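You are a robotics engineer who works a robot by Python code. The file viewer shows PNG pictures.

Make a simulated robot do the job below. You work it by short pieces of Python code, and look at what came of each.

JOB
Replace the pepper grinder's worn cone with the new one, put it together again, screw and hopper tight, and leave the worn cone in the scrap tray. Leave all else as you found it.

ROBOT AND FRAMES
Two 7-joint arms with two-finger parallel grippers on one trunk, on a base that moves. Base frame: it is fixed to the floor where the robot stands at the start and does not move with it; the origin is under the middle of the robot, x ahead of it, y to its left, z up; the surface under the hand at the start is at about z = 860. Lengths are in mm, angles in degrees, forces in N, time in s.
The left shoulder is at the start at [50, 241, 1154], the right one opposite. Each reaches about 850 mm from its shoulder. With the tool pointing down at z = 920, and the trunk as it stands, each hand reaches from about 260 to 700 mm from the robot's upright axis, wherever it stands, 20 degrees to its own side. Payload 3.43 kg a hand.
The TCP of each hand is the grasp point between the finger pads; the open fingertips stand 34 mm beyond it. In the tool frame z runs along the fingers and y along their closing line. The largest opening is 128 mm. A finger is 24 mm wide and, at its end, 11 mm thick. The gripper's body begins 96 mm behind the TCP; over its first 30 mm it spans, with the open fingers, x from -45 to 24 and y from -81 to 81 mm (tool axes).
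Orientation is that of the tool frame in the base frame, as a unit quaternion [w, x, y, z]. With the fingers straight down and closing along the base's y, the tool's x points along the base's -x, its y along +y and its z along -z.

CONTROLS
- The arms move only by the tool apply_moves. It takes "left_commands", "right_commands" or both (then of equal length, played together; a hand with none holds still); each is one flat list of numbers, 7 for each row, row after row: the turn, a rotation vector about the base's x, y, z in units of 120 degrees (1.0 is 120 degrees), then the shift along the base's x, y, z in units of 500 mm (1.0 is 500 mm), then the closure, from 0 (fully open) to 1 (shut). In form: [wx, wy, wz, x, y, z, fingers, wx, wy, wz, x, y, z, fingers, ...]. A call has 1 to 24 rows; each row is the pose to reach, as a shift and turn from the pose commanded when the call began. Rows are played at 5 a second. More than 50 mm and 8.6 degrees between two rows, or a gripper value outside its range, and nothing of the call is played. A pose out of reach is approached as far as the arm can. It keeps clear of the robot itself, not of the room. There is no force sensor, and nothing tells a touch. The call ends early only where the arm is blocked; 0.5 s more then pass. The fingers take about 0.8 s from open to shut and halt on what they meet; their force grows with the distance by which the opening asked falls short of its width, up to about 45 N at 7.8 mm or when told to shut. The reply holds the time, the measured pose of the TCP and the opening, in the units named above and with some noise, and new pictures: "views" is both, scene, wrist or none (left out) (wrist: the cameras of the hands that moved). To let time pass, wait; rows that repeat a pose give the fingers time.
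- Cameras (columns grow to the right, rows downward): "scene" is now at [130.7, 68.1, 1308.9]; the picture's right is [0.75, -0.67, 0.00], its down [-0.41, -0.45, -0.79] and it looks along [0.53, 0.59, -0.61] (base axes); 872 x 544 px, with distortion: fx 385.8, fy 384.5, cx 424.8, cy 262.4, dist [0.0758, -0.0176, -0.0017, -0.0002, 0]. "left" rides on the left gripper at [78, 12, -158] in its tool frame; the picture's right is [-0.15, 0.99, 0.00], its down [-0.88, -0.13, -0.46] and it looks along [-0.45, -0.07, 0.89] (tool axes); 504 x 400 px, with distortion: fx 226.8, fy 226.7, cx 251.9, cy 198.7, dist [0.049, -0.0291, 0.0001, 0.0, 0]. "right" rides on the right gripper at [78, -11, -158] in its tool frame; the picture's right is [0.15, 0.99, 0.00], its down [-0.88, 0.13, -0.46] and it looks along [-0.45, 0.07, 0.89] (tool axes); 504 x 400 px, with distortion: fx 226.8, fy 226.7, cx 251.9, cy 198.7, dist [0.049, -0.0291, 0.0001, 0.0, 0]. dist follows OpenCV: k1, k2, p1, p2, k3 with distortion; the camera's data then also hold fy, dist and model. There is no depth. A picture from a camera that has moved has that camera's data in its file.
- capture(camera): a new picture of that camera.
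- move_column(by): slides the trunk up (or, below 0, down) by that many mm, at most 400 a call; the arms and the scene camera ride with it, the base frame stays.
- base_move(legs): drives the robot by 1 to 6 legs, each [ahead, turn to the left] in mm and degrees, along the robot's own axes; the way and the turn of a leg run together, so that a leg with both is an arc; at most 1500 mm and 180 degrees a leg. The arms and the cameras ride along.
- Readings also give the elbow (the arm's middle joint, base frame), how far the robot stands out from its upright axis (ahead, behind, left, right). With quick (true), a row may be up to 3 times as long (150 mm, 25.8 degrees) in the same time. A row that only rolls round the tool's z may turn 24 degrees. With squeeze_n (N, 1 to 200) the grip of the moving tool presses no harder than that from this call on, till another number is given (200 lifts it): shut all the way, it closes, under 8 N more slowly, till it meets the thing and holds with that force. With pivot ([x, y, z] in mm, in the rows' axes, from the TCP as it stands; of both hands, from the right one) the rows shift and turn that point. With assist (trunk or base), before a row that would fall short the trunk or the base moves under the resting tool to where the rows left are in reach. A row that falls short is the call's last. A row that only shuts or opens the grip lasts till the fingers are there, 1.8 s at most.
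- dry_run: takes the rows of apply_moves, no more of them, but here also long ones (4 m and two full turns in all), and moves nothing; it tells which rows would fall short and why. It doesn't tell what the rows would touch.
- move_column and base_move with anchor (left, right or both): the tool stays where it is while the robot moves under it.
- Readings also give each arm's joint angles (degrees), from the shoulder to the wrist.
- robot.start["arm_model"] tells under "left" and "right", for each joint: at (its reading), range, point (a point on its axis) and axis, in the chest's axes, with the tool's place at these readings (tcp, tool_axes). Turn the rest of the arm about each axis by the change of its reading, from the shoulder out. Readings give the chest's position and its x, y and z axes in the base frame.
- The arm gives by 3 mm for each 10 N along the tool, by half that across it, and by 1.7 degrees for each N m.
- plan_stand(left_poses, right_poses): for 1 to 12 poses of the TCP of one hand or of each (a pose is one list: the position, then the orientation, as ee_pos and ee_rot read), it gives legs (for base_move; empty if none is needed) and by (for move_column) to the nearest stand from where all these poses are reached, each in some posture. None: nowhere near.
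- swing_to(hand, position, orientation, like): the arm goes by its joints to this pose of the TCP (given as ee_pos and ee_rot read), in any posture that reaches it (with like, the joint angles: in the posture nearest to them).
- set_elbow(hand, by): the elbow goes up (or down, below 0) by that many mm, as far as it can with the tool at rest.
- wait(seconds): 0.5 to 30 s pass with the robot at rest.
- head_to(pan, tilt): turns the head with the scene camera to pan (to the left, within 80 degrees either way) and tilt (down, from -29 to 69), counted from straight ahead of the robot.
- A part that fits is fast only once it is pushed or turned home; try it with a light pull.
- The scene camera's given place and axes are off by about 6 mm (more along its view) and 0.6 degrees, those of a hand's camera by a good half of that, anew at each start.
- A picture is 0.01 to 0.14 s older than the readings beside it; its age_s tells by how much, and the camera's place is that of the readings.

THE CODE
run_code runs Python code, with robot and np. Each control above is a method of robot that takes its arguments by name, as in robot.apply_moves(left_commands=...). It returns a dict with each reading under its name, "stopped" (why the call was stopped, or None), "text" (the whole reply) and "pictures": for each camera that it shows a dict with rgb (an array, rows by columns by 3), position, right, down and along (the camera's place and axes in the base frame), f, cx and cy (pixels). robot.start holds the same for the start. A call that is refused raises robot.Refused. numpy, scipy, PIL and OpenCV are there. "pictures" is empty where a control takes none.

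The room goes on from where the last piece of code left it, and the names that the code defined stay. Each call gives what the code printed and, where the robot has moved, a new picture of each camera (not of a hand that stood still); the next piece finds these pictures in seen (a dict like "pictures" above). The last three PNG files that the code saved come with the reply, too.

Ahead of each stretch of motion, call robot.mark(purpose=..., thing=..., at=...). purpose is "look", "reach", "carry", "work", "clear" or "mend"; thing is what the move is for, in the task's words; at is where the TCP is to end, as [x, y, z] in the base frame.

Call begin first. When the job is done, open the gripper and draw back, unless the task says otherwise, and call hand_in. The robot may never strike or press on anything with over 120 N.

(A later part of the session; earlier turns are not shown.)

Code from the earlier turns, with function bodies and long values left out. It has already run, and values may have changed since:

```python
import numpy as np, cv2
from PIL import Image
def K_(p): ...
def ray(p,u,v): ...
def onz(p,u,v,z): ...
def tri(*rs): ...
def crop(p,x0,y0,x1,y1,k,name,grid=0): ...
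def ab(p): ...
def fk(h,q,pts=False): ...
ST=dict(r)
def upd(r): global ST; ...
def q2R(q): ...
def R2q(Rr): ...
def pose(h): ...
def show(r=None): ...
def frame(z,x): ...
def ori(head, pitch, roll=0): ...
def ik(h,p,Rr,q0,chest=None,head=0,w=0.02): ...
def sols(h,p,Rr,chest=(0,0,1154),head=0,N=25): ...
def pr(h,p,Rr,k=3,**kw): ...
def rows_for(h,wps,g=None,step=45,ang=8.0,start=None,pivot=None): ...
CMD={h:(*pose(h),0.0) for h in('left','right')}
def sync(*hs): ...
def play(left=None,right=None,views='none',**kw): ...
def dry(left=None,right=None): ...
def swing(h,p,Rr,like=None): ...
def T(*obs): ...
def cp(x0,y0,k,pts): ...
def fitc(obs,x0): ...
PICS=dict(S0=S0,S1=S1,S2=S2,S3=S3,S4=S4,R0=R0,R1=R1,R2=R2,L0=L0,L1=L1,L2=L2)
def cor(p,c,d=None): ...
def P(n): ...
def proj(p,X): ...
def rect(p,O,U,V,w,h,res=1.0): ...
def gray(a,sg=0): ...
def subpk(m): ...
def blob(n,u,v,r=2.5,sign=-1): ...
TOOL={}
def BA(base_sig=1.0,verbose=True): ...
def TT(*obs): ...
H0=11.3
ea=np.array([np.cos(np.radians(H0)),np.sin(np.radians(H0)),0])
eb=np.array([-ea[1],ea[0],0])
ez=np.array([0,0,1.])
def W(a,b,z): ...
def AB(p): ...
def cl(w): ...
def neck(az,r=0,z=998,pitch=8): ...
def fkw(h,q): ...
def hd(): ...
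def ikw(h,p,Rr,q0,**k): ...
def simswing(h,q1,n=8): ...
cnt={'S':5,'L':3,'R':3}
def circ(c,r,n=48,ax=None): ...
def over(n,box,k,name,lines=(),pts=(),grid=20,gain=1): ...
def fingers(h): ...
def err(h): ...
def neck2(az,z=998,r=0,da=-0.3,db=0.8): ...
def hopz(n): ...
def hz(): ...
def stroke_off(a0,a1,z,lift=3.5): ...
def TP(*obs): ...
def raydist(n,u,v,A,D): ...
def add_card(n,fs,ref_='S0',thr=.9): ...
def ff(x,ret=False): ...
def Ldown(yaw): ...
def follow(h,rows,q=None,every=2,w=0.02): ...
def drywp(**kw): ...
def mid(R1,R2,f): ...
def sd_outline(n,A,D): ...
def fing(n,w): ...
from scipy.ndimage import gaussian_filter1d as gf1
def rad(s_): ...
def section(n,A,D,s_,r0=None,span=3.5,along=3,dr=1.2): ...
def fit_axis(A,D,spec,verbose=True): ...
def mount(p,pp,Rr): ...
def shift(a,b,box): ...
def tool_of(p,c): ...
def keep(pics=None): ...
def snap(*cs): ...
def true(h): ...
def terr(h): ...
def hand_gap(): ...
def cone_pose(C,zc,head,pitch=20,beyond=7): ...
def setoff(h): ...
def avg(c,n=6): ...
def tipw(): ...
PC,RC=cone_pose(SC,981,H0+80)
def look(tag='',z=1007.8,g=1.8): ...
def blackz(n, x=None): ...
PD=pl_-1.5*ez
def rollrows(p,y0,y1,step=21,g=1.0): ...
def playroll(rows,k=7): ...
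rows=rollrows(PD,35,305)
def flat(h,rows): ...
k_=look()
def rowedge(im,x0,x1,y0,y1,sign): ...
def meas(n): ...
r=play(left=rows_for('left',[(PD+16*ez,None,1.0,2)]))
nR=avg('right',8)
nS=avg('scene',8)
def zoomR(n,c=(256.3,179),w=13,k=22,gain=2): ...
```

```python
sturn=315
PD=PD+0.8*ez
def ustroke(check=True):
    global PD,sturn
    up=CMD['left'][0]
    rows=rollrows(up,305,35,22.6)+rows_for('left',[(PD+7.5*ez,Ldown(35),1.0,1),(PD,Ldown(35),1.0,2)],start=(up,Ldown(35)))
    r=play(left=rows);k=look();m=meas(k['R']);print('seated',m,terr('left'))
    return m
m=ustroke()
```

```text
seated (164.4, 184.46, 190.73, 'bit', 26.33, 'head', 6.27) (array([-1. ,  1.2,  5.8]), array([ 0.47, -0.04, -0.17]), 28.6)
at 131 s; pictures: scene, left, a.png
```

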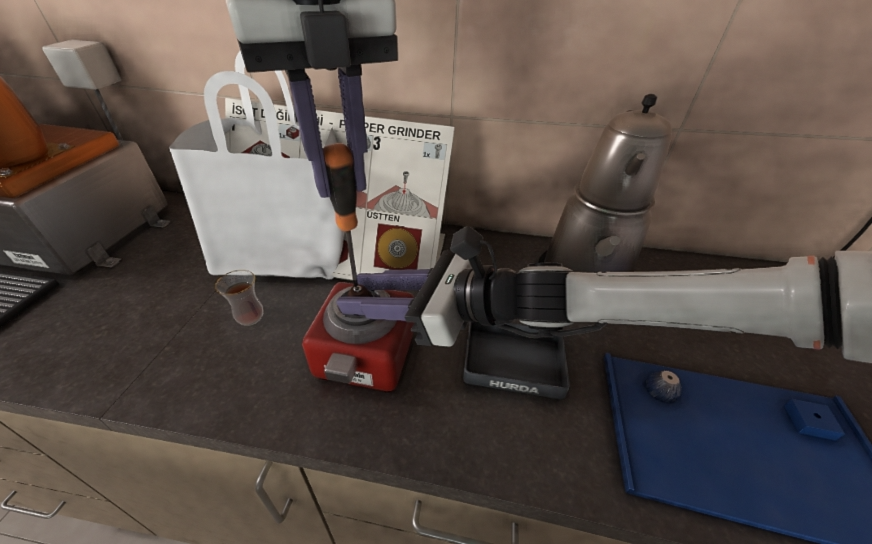

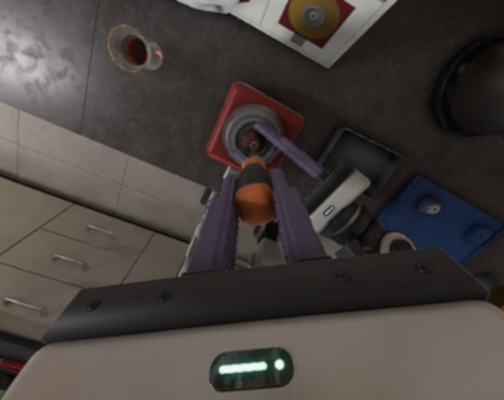

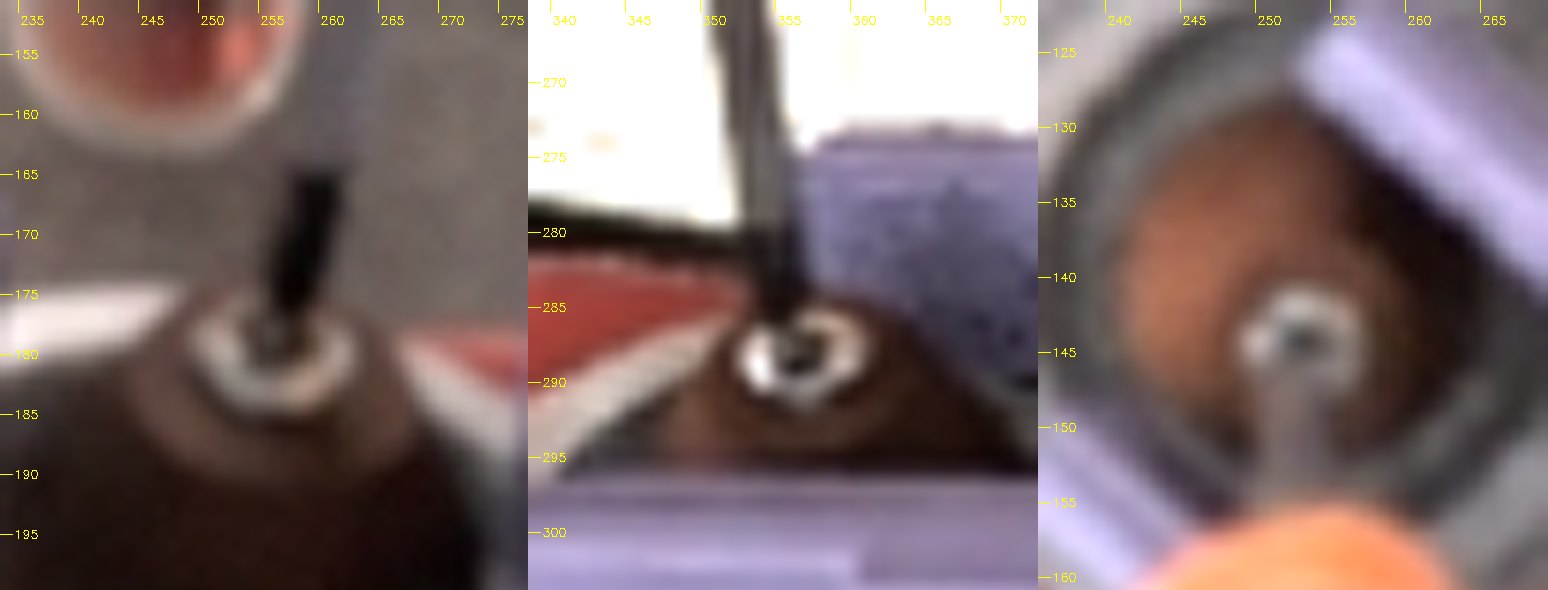

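```python
AX=W(0.3,0.9,1004.7)
RREF='R13'
def bitoff(nR,nS,dz=0,verbose=False):
    PICS['Rx']=dict(PICS[RREF],rgb=PICS[nR]['rgb']) if RREF else PICS[nR];J=[];y=[]
    for n,ss,r0 in(('Rx',[(8.5,2.5),(11,2.5)],0),(nS,[(22,2.9),(28,2.9),(34,2.9)],0)):
        v=[section(n,AX+dz*ez,ez,s_,r0=r_,span=4.5,along=1.5 if n=='Rx' else 3,dr=.45) for s_,r_ in ss]
        if verbose: print(n,[np.round(x[2],2).tolist() for x in v])
        J.append([v[0][1]@ea,v[0][1]@eb]);y.append(np.median([x[2][1] for x in v]))
    return np.linalg.solve(np.array(J),np.array(y))
print(cnt)
for a,b,dz in(('R13','S14',4.4),('R14','S15',0),('R15','S16',0),('R16','S17',0),('R18','S18',11),('R19','S19',3)):print(a,b,bitoff(a,b,dz,True))
```

```text
{'S': 20, 'L': 15, 'R': 20}
Rx [[3.51, -0.05, 2.65], [3.32, 0.15, 2.75]]
S14 [[7.67, 0.05, 2.85], [11.5, 0.15, 2.85], [13.24, 0.15, 2.85]]
R13 S14 [ 0.01 -0.16]
Rx [[3.6, -0.45, 2.65], [3.39, -0.35, 2.75]]
S15 [[5.49, 0.75, 2.95], [9.83, 0.75, 2.95], [11.58, 0.75, 2.85]]
R14 S15 [-0.75 -1.19]
Rx [[3.58, -0.75, 2.05], [3.62, -0.65, 2.05]]
S16 [[5.33, 0.55, 3.05], [8.58, 0.35, 2.85], [11.06, 0.55, 2.95]]
R15 S16 [-1.04 -1.11]
Rx [[3.46, -0.75, 2.05], [3.51, -0.55, 2.05]]
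S17 [[5.83, 0.75, 3.05], [8.95, 0.75, 2.95], [11.53, 0.75, 2.95]]
R16 S17 [-1.05 -1.33]
Rx [[3.88, 0.75, 2.05], [3.77, 0.65, 2.05]]
S18 [[11.0, 0.95, 2.95], [12.23, 1.05, 2.95], [13.16, 0.95, 2.95]]
R18 S18 [ 0.5  -0.82]
Rx [[3.59, -0.35, 2.05], [3.06, -0.15, 2.05]]
S19 [[6.25, -0.35, 3.05], [11.39, -0.25, 2.95], [13.37, -0.25, 2.85]]
R19 S19 [-0.21  0.18]
at 131 s; pictures: none, as the robot has not moved
```

```python
SREF='S16'
def regS(nS,box=(300,322,372,392)):
    d=shift(PICS[SREF]['rgb'],PICS[nS]['rgb'],box);p=dict(PICS[SREF],rgb=PICS[nS]['rgb']);p['cx']+=d[0];p['cy']+=d[1];PICS['Sx']=p;return d
def bitoff(nR,nS,dz=0,verbose=False):
    PICS['Rx']=dict(PICS[RREF],rgb=PICS[nR]['rgb']);d=regS(nS);J=[];y=[]
    for n,ss in(('Rx',[(8.5,2.4),(11,2.4)]),('Sx',[(24,2.9),(29,2.9),(34,2.9)])):
        v=[section(n,AX+dz*ez,ez,s_,r0=r_,span=4.5,along=1.5 if n=='Rx' else 3,dr=.45) for s_,r_ in ss]
        if verbose: print(n,[np.round(x[2],2).tolist() for x in v],d)
        J.append([v[0][1]@ea,v[0][1]@eb]);y.append(np.median([x[2][1] for x in v]))
    return np.linalg.solve(np.array(J),np.array(y))-BO0
BO0=np.zeros(2)
print(k_,[ (n,PICS[n]['position']) for n in('S15','S16','S17','S18','S19')])
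k=snap();print(k)
for a,b,dz in(('R13','S14',4.4),('R14','S15',0),('R15','S16',0),('R16','S17',0),('R18','S18',11),(k['R'],k['S'],3)):print(a,b,bitoff(a,b,dz,True))
Image.fromarray(np.hstack([zoomR(n,(355,275),w=20,k=9,gain=1.3) for n in('S16','S17','S19',k['S'])])).save('a.png')
```

```text
{'S': 'S17', 'L': 'L13', 'R': 'R16'} [('S15', array([ 153.9,  368.9, 1376.3])), ('S16', array([ 153.9,  368.8, 1377.4])), ('S17', array([ 153.4,  368.6, 1376.8])), ('S18', array([ 154.4,  369. , 1375.6])), ('S19', array([ 153.4,  368.5, 1376.7]))]
{'S': 'S20', 'L': 'L15', 'R': 'R20'}
Rx [[3.51, -0.05, 2.65], [3.32, 0.15, 2.75]] [-0.19 -0.57]
Sx [[8.86, 0.25, 2.85], [11.74, 0.25, 2.85], [13.08, 0.25, 2.85]] [-0.19 -0.57]
R13 S14 [-0.03 -0.29]
Rx [[3.6, -0.45, 2.65], [3.39, -0.35, 2.75]] [-0.08 -0.51]
Sx [[6.56, 0.75, 2.95], [10.35, 0.75, 2.95], [11.57, 0.75, 2.85]] [-0.08 -0.51]
R14 S15 [-0.75 -1.19]
Rx [[3.64, -0.75, 1.95], [3.75, -0.65, 1.95]] [-0.05  0.02]
Sx [[5.92, 0.55, 2.95], [9.26, 0.45, 2.85], [11.07, 0.65, 2.95]] [-0.05  0.02]
R15 S16 [-1.04 -1.11]
Rx [[3.48, -0.75, 1.95], [3.59, -0.55, 1.95]] [ 0.01 -0.38]
Sx [[6.47, 0.75, 3.05], [9.66, 0.75, 2.95], [11.57, 0.75, 2.95]] [ 0.01 -0.38]
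R16 S17 [-1.05 -1.34]
Rx [[3.89, 0.75, 1.95], [3.81, 0.65, 1.95]] [-0.25 -0.65]
Sx [[11.26, 1.05, 2.95], [12.28, 1.15, 2.95], [12.99, 1.05, 2.95]] [-0.25 -0.65]
R18 S18 [ 0.46 -0.94]
Rx [[3.66, -0.55, 2.05], [3.18, -0.15, 1.95]] [-0.01 -0.49]
Sx [[8.0, -0.35, 3.05], [11.92, -0.35, 2.95], [13.32, -0.35, 2.85]] [-0.01 -0.49]
R20 S20 [-0.29  0.25]
at 131 s; pictures: a.png
```

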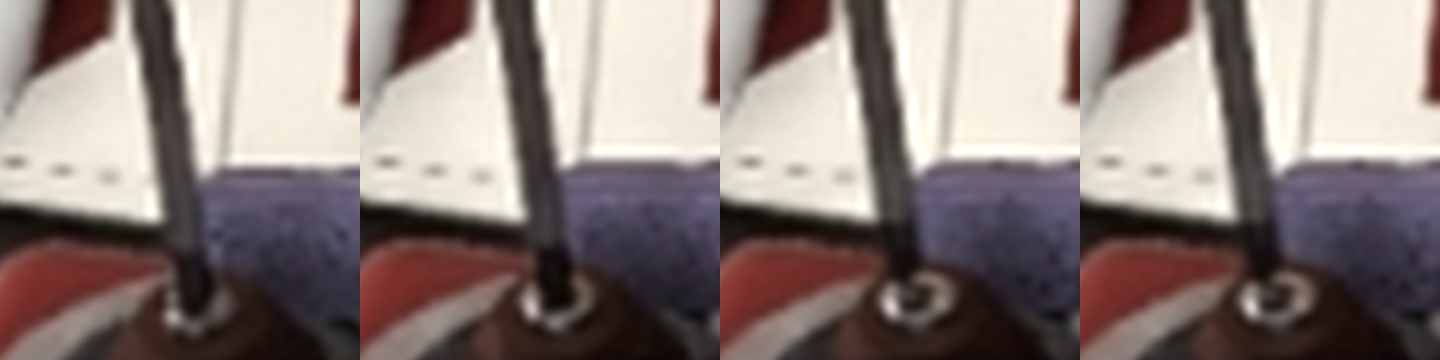

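```python
BO0=np.array([-0.95,-1.2])
robot.mark(purpose="mend",thing="screw (reseat the bit)",at=PD.tolist())
def offnow(dz):
    k=snap('scene','right');return bitoff(k['R'],k['S'],dz),meas(k['R'])
PD=PD-0.7*ea-1.4*eb
r=play(left=rows_for('left',[(PD+8.5*ez,Ldown(28),1.0,2)]));print(offnow(5),terr('left'))
k_=look()
```

```text
(array([ 1.49, -0.37]), (170.88, 183.99, 190.79, 'bit', 19.91, 'head', 6.8)) (array([-0.3,  1.7, -1. ]), array([-0.07, -0.06,  0.11]), 28.6)
at 132 s; pictures: scene, left, a.png
```

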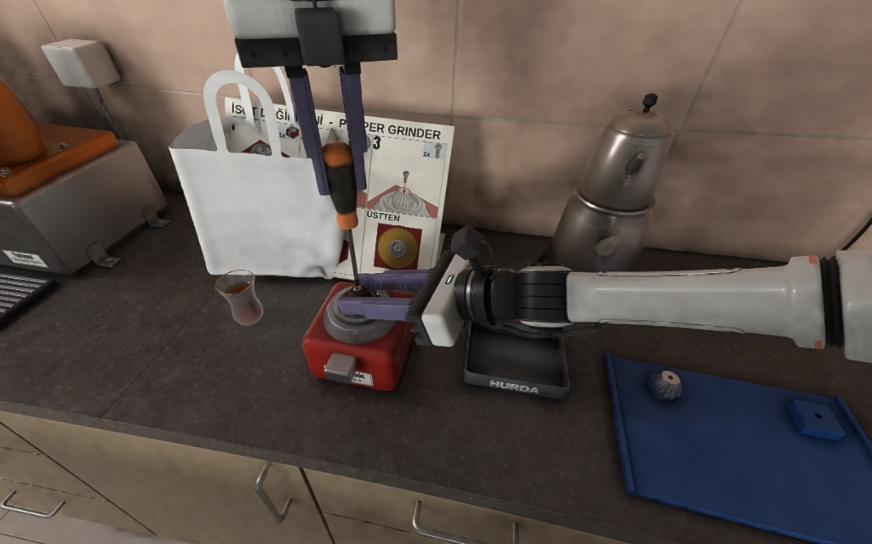

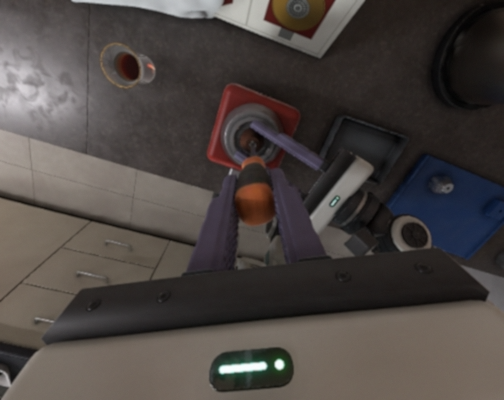

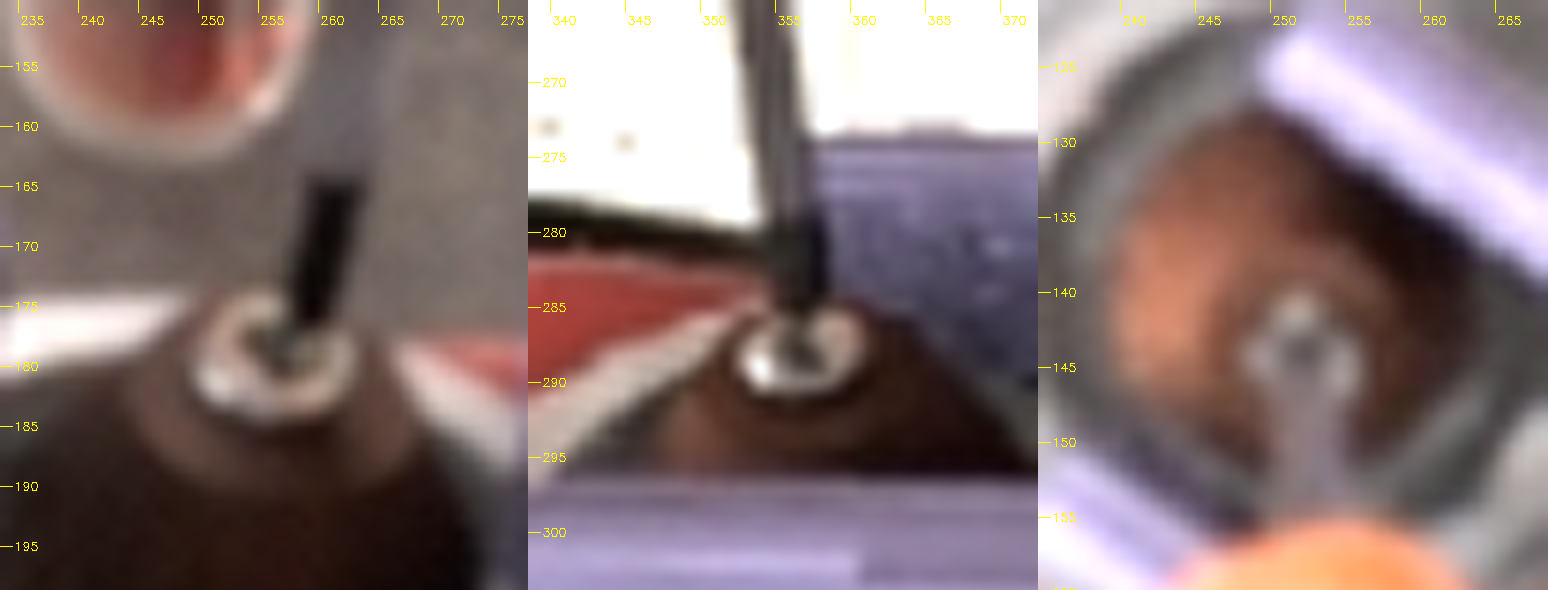

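```python
PD=PD-1.4*ea+0.2*eb
r=play(left=rows_for('left',[(PD+8*ez,None,1.0,1)]));o,m=offnow(4);print(o,m)
if np.hypot(*o)<1.0:
    r=play(left=rows_for('left',[(PD+0.5*ez,None,1.0,3)]));print(offnow(0),terr('left'))
k_=look()
```

```text
[-0.45 -0.08] (164.1, 183.95, 190.7, 'bit', 26.6, 'head', 6.75)
(array([-0.45, -0.64]), (168.97, 184.07, 190.69, 'bit', 21.72, 'head', 6.62)) (array([-0.6,  1. ,  3.2]), array([ 0.07, -0.2 ,  0.15]), 28.6)
at 133 s; pictures: scene, left, a.png
```

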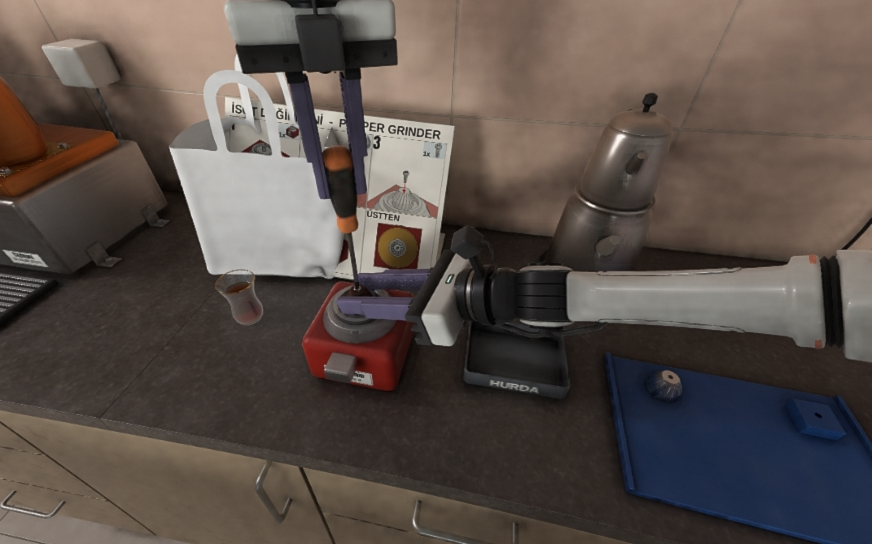

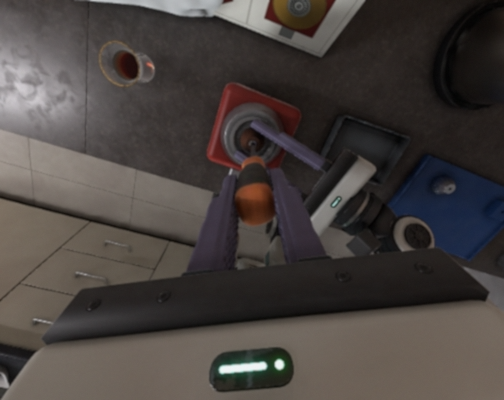

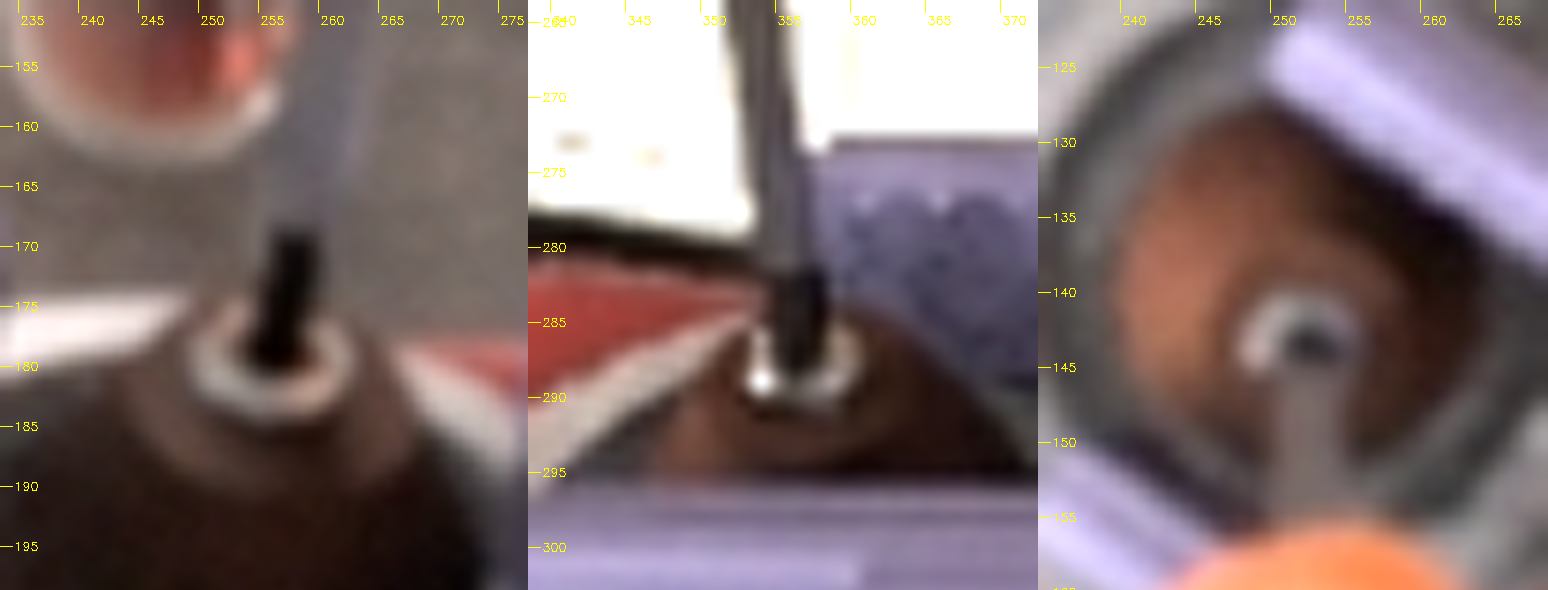

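```python
robot.mark(purpose="work",thing="screw (undo with the screwdriver)",at=CMD['left'][0].tolist())
r=play(left=rollrows(CMD['left'][0],28,305,21.5));sturn+=270
k_=look();print(meas(k_['R']),terr('left'),terr('right'),bitoff(k_['R'],k_['S']))
for n in('R13','R14','R15','R16','R18','R20',k_['R']):
    im=PICS[n]['rgb'];print(n,meas(n),'ring',shift(PICS['R13']['rgb'],im,(232,222,275,246)),'cone',shift(PICS['R13']['rgb'],im,(240,188,272,215)),'far',shift(PICS['R13']['rgb'],im,(365,195,445,260)))
```

```text
(168.32, 183.65, 190.88, 'bit', 22.56, 'head', 7.23) (array([-1.1,  1.5,  4.2]), array([-0.02, -0.35, -0.11]), 28.6) (array([ 0.3,  1.1, -0.1]), array([ 0.09, -0.01, -0.1 ]), 40.4) [-0.52 -0.34]
R13 (163.97, 184.27, 190.86, 'bit', 26.89, 'head', 6.59) ring [-0.03 -0.  ] cone [-0.3   0.04] far [-0.01  0.01]
R14 (168.96, 184.41, 190.88, 'bit', 21.92, 'head', 6.47) ring [-0.07  0.05] cone [-0.33  0.07] far [-0.2  -0.25]
R15 (169.13, 184.58, 190.68, 'bit', 21.55, 'head', 6.1) ring [-0.54  0.15] cone [-0.53  0.32] far [-0.83 -0.23]
R16 (169.35, 184.53, 190.89, 'bit', 21.54, 'head', 6.36) ring [-0.55  0.77] cone [-0.6   0.27] far [-1.05  0.37]
R18 (162.25, 183.46, 190.78, 'bit', 28.53, 'head', 7.32) ring [-0.5   0.13] cone [-0.56  0.25] far [-0.39 -0.2 ]
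R20 (164.4, 184.47, 190.88, 'bit', 26.48, 'head', 6.41) ring [-0.56  0.58] cone [-0.57  0.12] far [-1.08  0.21]
R26 (168.32, 183.65, 190.88, 'bit', 22.56, 'head', 7.23) ring [-0.53  0.34] cone [-0.73  0.3 ] far [-0.78 -0.02]
at 136 s; pictures: scene, left, a.png
```

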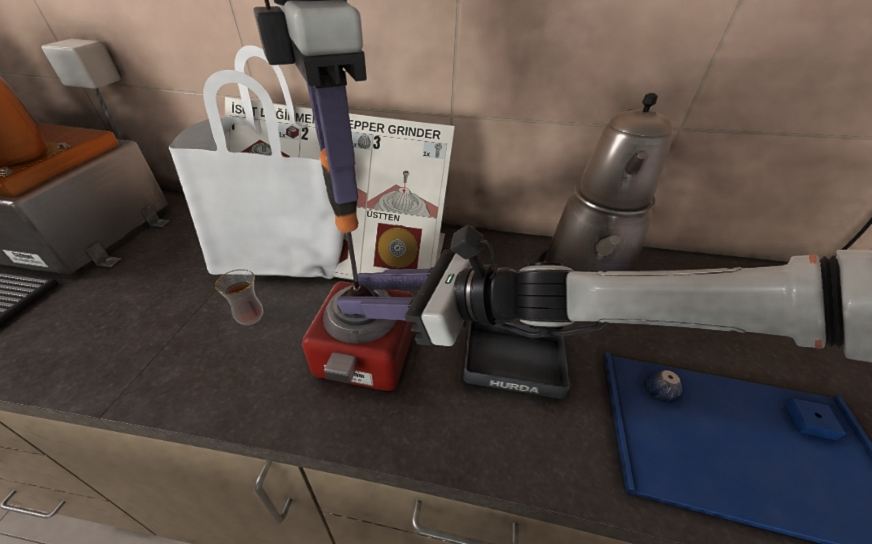

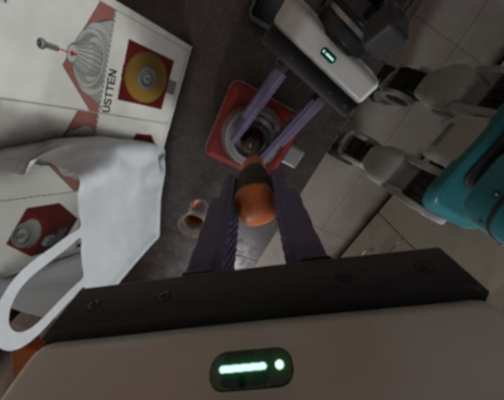

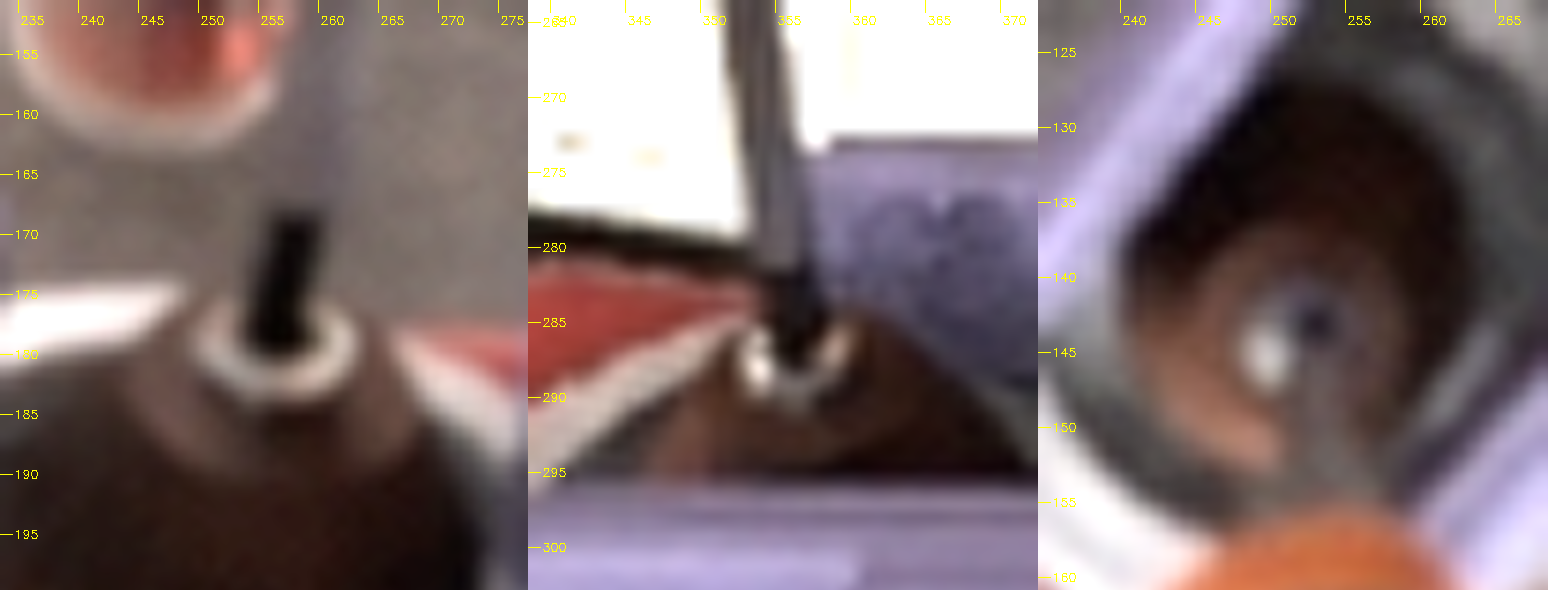

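```python
rise=1.0   # mm above the tight position, against the cone
def meas(n,rs=None):
    rs=rise if rs is None else rs;im=PICS[n]['rgb'];sx=.17*rs
    b=rowedge(im,256.5+sx,259+sx,152,173-rs,-1);c=rowedge(im,253,259,188.5,195,-1);h=rowedge(im,253+sx,259+sx,min(178,181-1.1*rs),186.8-.9*rs,-1)
    return dict(bit=round(c-b,2),head=round(c-h,2),c=c)
def hover_center(PDz,yaw,hz_=7.0,dz=4.5,tol=.75):
    global PD
    for it in range(3):
        o,m=offnow(dz+rise);print('  hover',o,m)
        if np.hypot(*o)<tol: return True
        if np.hypot(*o)>4: return False
        PD=PD-0.85*(o[0]*ea+o[1]*eb)
        if np.hypot(*o)<1.1: return True
        play(left=[(PD+hz_*ez,Ldown(yaw),1.0)])
    return False
BO0=np.array([-1.25,-1.45])
PD=CMD['left'][0]+0.75*ez;seat=22.56
def cycle_off():
    global PD,rise,seat,sturn
    play(left=rows_for('left',[(PD+8.5*ez,None,1.0,2)]))
    k=snap('right');m=meas(k['R']);print('lifted',m)
    if m['head']>seat-15.3+2 or m['head']<seat-15.3-1.5: return 'head moved'
    play(left=rollrows(PD+8.5*ez,305,29,23.1))
    if not hover_center(PD,29,8.5): return 'not centred'
    play(left=rows_for('left',[(PD+6*ez,Ldown(29),1.0,1),(PD,Ldown(29),1.0,2)]))
    o,m=offnow(rise);print('  seated',o,m,terr('left')[0])
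    if m['bit']>seat+1.3: return 'not seated'
    play(left=rollrows(PD,29,305,21.5));sturn+=270
    o,m=offnow(rise);print('  turned',sturn,o,m,terr('left')[0],'t',ST['t'])
    d=m['bit']-seat;seat=m['bit'];rise+=d/1.1;PD=PD+max(d,0)/1.1*ez
    return 'ok' if d>.3 else 'no rise'
for i in range(2):
    res=cycle_off();print(res)
    if res!='ok':break
k_=look()
```

```text
lifted {'bit': 27.67, 'head': 7.1, 'c': 190.73}
  hover [-1.35 -0.96] {'bit': 27.0, 'head': 7.59, 'c': 190.88}
  hover [-0.01  0.68] {'bit': 28.34, 'head': 7.54, 'c': 190.92}
  seated [-0.02 -0.1 ] {'bit': 22.72, 'head': 7.37, 'c': 190.86} [-1.7 -0.1  3.1]
  turned 855 [0.02 0.03] {'bit': 23.21, 'head': 7.83, 'c': 190.8} [-1.   1.1  3.8] t 144.5
ok
lifted {'bit': 32.15, 'head': 7.99, 'c': 190.81}
  hover [0.23 0.24] {'bit': 29.29, 'head': 8.06, 'c': 190.83}
  seated [-0.17 -0.29] {'bit': 23.0, 'head': 7.55, 'c': 190.59} [-0.7  0.   4.2]
  turned 1125 [0.08 0.06] {'bit': 23.67, 'head': 8.05, 'c': 190.68} [-0.2 -0.6  5. ] t 152.2
ok
at 152 s; pictures: scene, a.png
```

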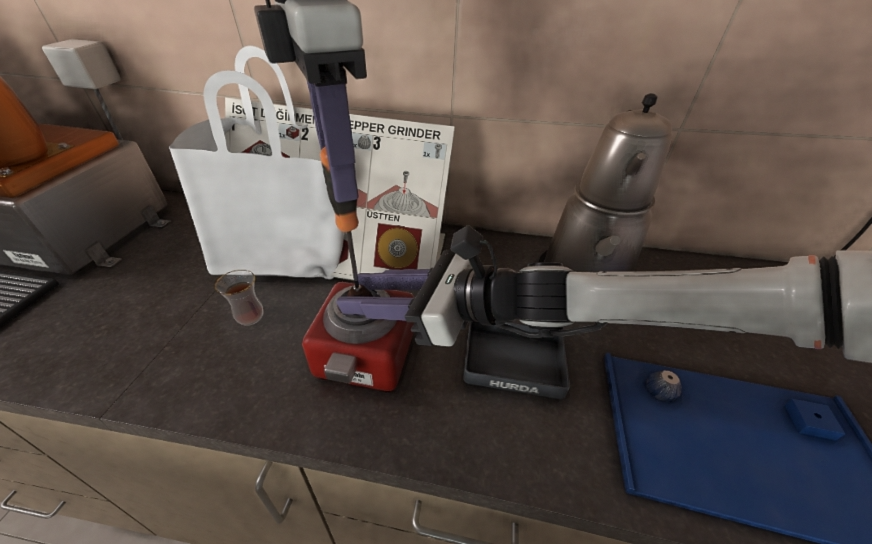

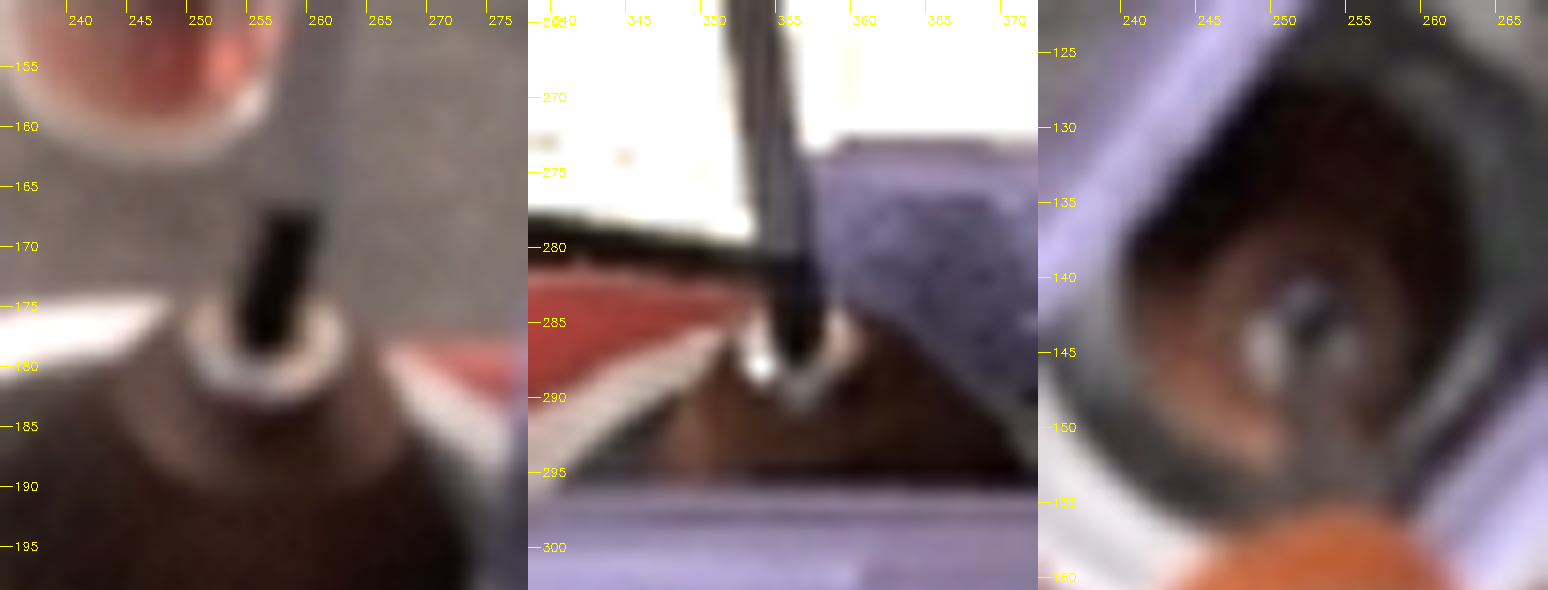

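```python
for i in range(3):
    res=cycle_off();print(res)
    if res!='ok':break
k_=look()
```

```text
lifted {'bit': 31.67, 'head': 8.65, 'c': 190.73}
  hover [0.35 0.85] {'bit': 31.15, 'head': 8.71, 'c': 190.87}
  seated [-0.19 -0.51] {'bit': 24.11, 'head': 8.61, 'c': 190.9} [-1.   1.8  3.5]
  turned 1395 [-0.17 -0.29] {'bit': 24.55, 'head': 8.99, 'c': 190.65} [-1.3  1.2  5.2] t 160.1
ok
lifted {'bit': 30.46, 'head': 9.08, 'c': 190.63}
  hover [ 0.79 -0.38] {'bit': 29.52, 'head': 9.87, 'c': 190.96}
  seated [-0.02 -0.1 ] {'bit': 24.62, 'head': 9.17, 'c': 190.58} [-0.5  0.8  3.2]
  turned 1665 [0.58 0.19] {'bit': 25.05, 'head': 9.34, 'c': 190.89} [-0.8  1.3  3.8] t 167.7
ok
lifted {'bit': 31.41, 'head': 9.72, 'c': 190.89}
  hover [-0.99 -0.79] {'bit': 28.94, 'head': 9.77, 'c': 190.74}
  hover [-0.1  -0.47] {'bit': 29.92, 'head': 9.83, 'c': 190.85}
  seated [-0.41 -0.4 ] {'bit': 24.75, 'head': 9.42, 'c': 190.84} [-2.   0.1  1.5]
  turned 1935 [ 0.33 -0.16] {'bit': 24.85, 'head': 9.33, 'c': 190.83} [-0.   0.3  3.3] t 175.5
no rise
at 175 s; pictures: scene, a.png
```

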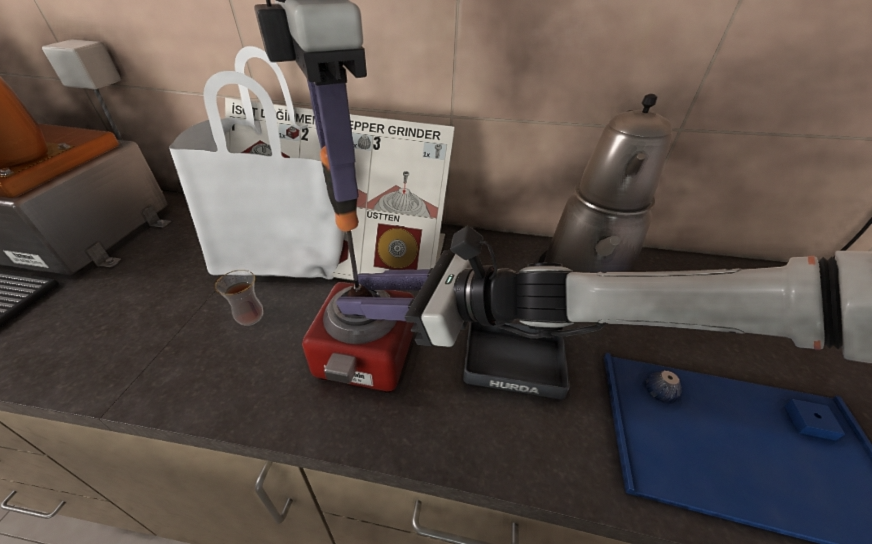

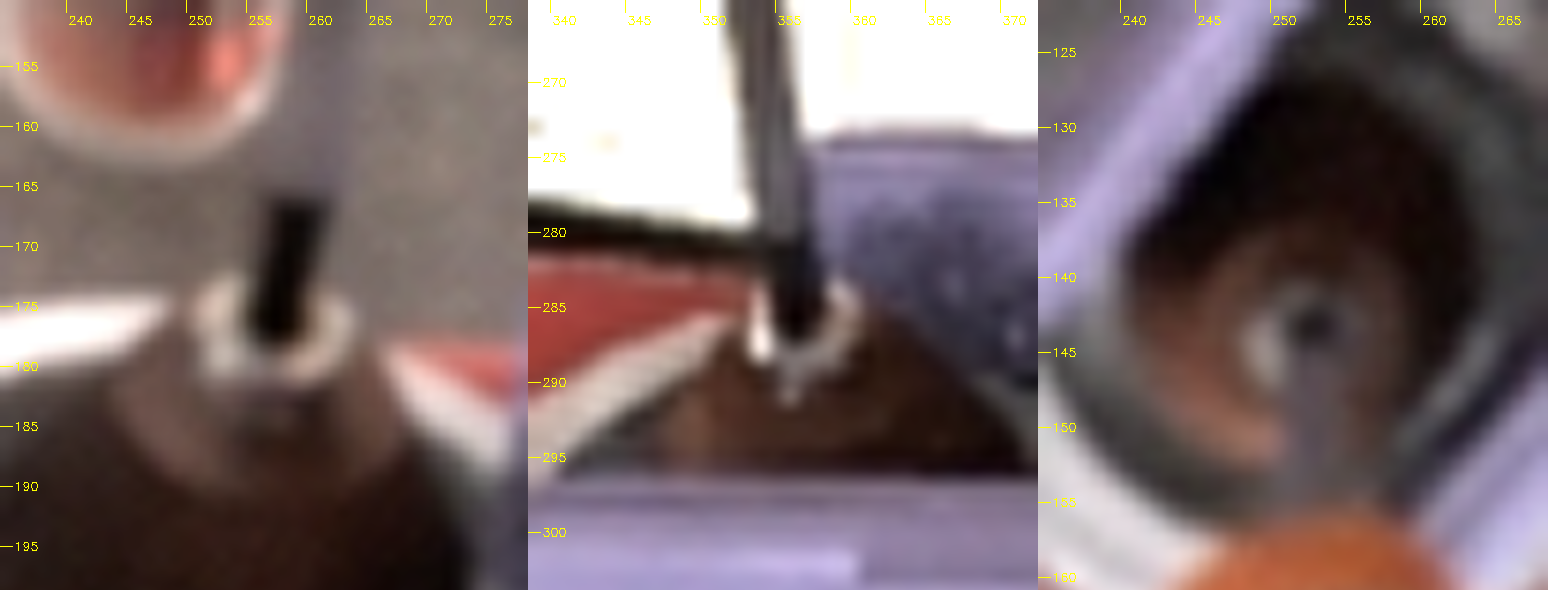

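```python
r=play(left=rows_for('left',[(PD+5*ez,None,1.0,2),(PD+14*ez,None,1.0,3)]))
k_=look();print(meas(k_['R']),terr('left'))
```

```text
{'bit': 32.25, 'head': 9.9, 'c': 190.72} (array([-1.4,  2.9,  0. ]), array([ 0.1 , -0.14, -0.05]), 28.6)
at 177 s; pictures: scene, left, a.png
```

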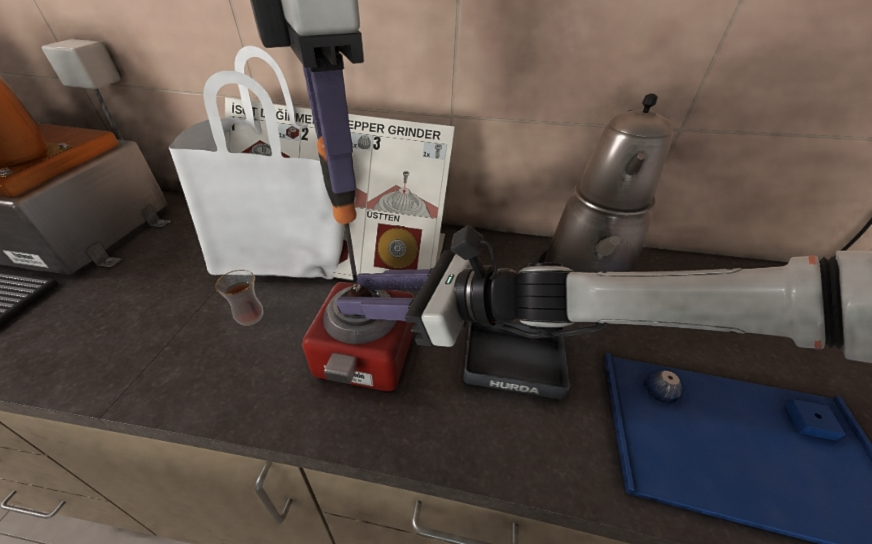

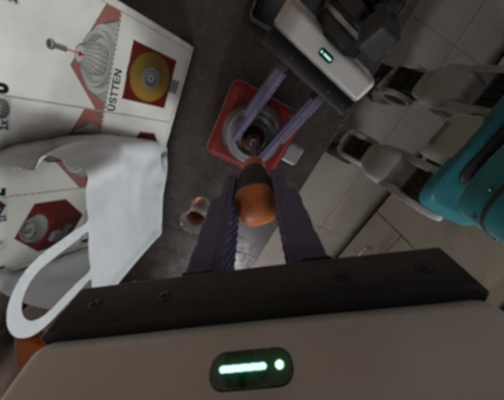

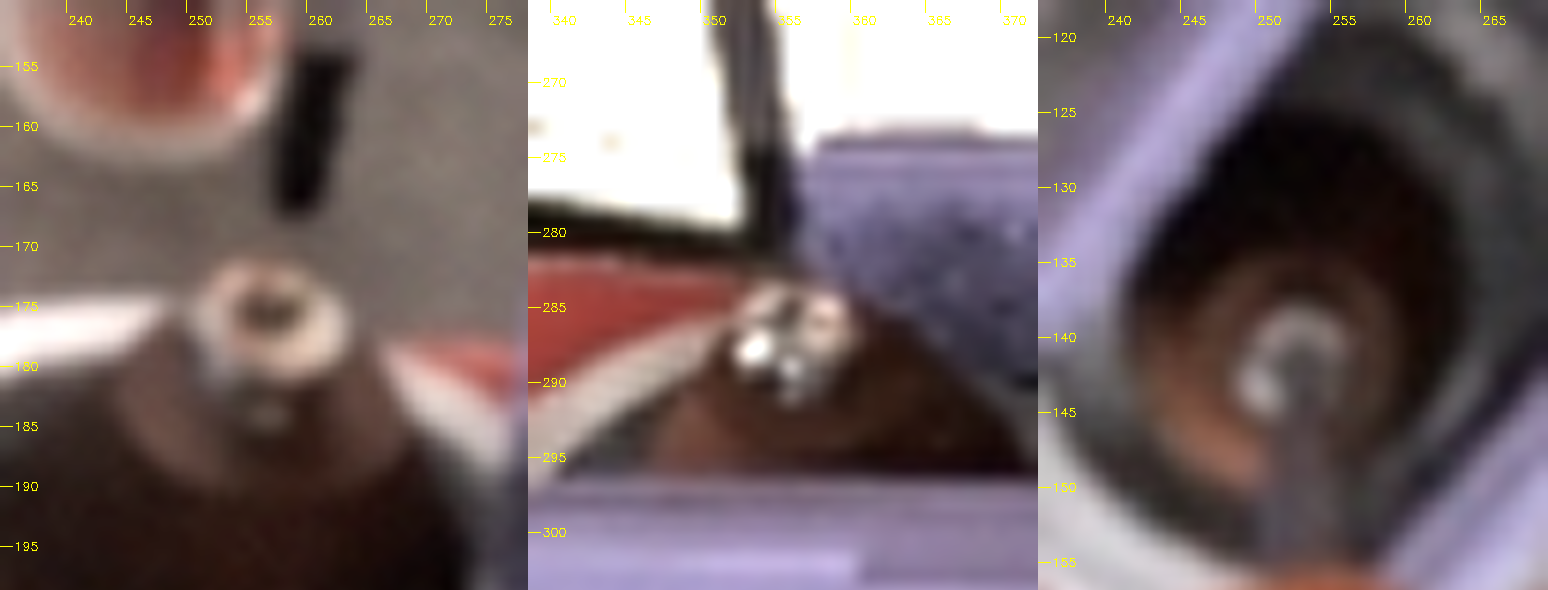

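```python
CONE_CMD=CMD['right'];CONE_TRUE=[TOOL[n] for n in TOOL if n[0]=='R' and int(n[1:])>=14 and n[1:].isdigit()] if False else None
pm=np.mean([TOOL['R%d'%i][0] for i in range(14,cnt['R'])],0);print('mean true at cone',AB(pm),AB(PC),AB(CONE_CMD[0]))
PD_OUT=PD.copy();PARK=PD+75*eb+30*ez
fwd=np.array([np.cos(np.radians(H0+80)),np.sin(np.radians(H0+80)),0])
robot.mark(purpose="reach",thing="screw (by its head)",at=(pm+24*ez-2*fwd).tolist())
PS=CONE_CMD[0]+24.3*ez-2*fwd
lr=rows_for('left',[(PD+30*ez+15*eb,None,1.0,2),(PARK,None,1.0,3)])
rr=rows_for('right',[(None,None,cl(47),1),(PS-8*ez,None,cl(42),2),(PS,None,cl(24),2)])
r=play(left=lr,right=rr);k_=look();print(AB(true('right')[0])-AB(pm),terr('right'))
def fing(n,w,L=-30):
    p,Rr=TOOL[n];w=w/2
    return [p+Rr.apply([[-12,sg*w,L],[-12,sg*w,34],[12,sg*w,34],[12,sg*w,L]]) for sg in(1,-1)]
over(k_['L'],(230,90,330,190),9,'b.png',fing(k_['R'],24),grid=10,gain=2)
over(k_['S'],(330,255,395,320),13,'c.png',fing(k_['R'],24),grid=10,gain=1.5)
```

```text
mean true at cone [  -3.28  -19.24 1005.1 ] [  -3.22  -19.83 1003.9 ] [  -2.84  -20.16 1005.67]
[ 0.77 -1.2  25.52] (array([0.7, 1.7, 0.7]), array([ 0.08,  0.01, -0.18]), 23.7)
at 178 s; pictures: scene, right, left, a.png, b.png, c.png
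```

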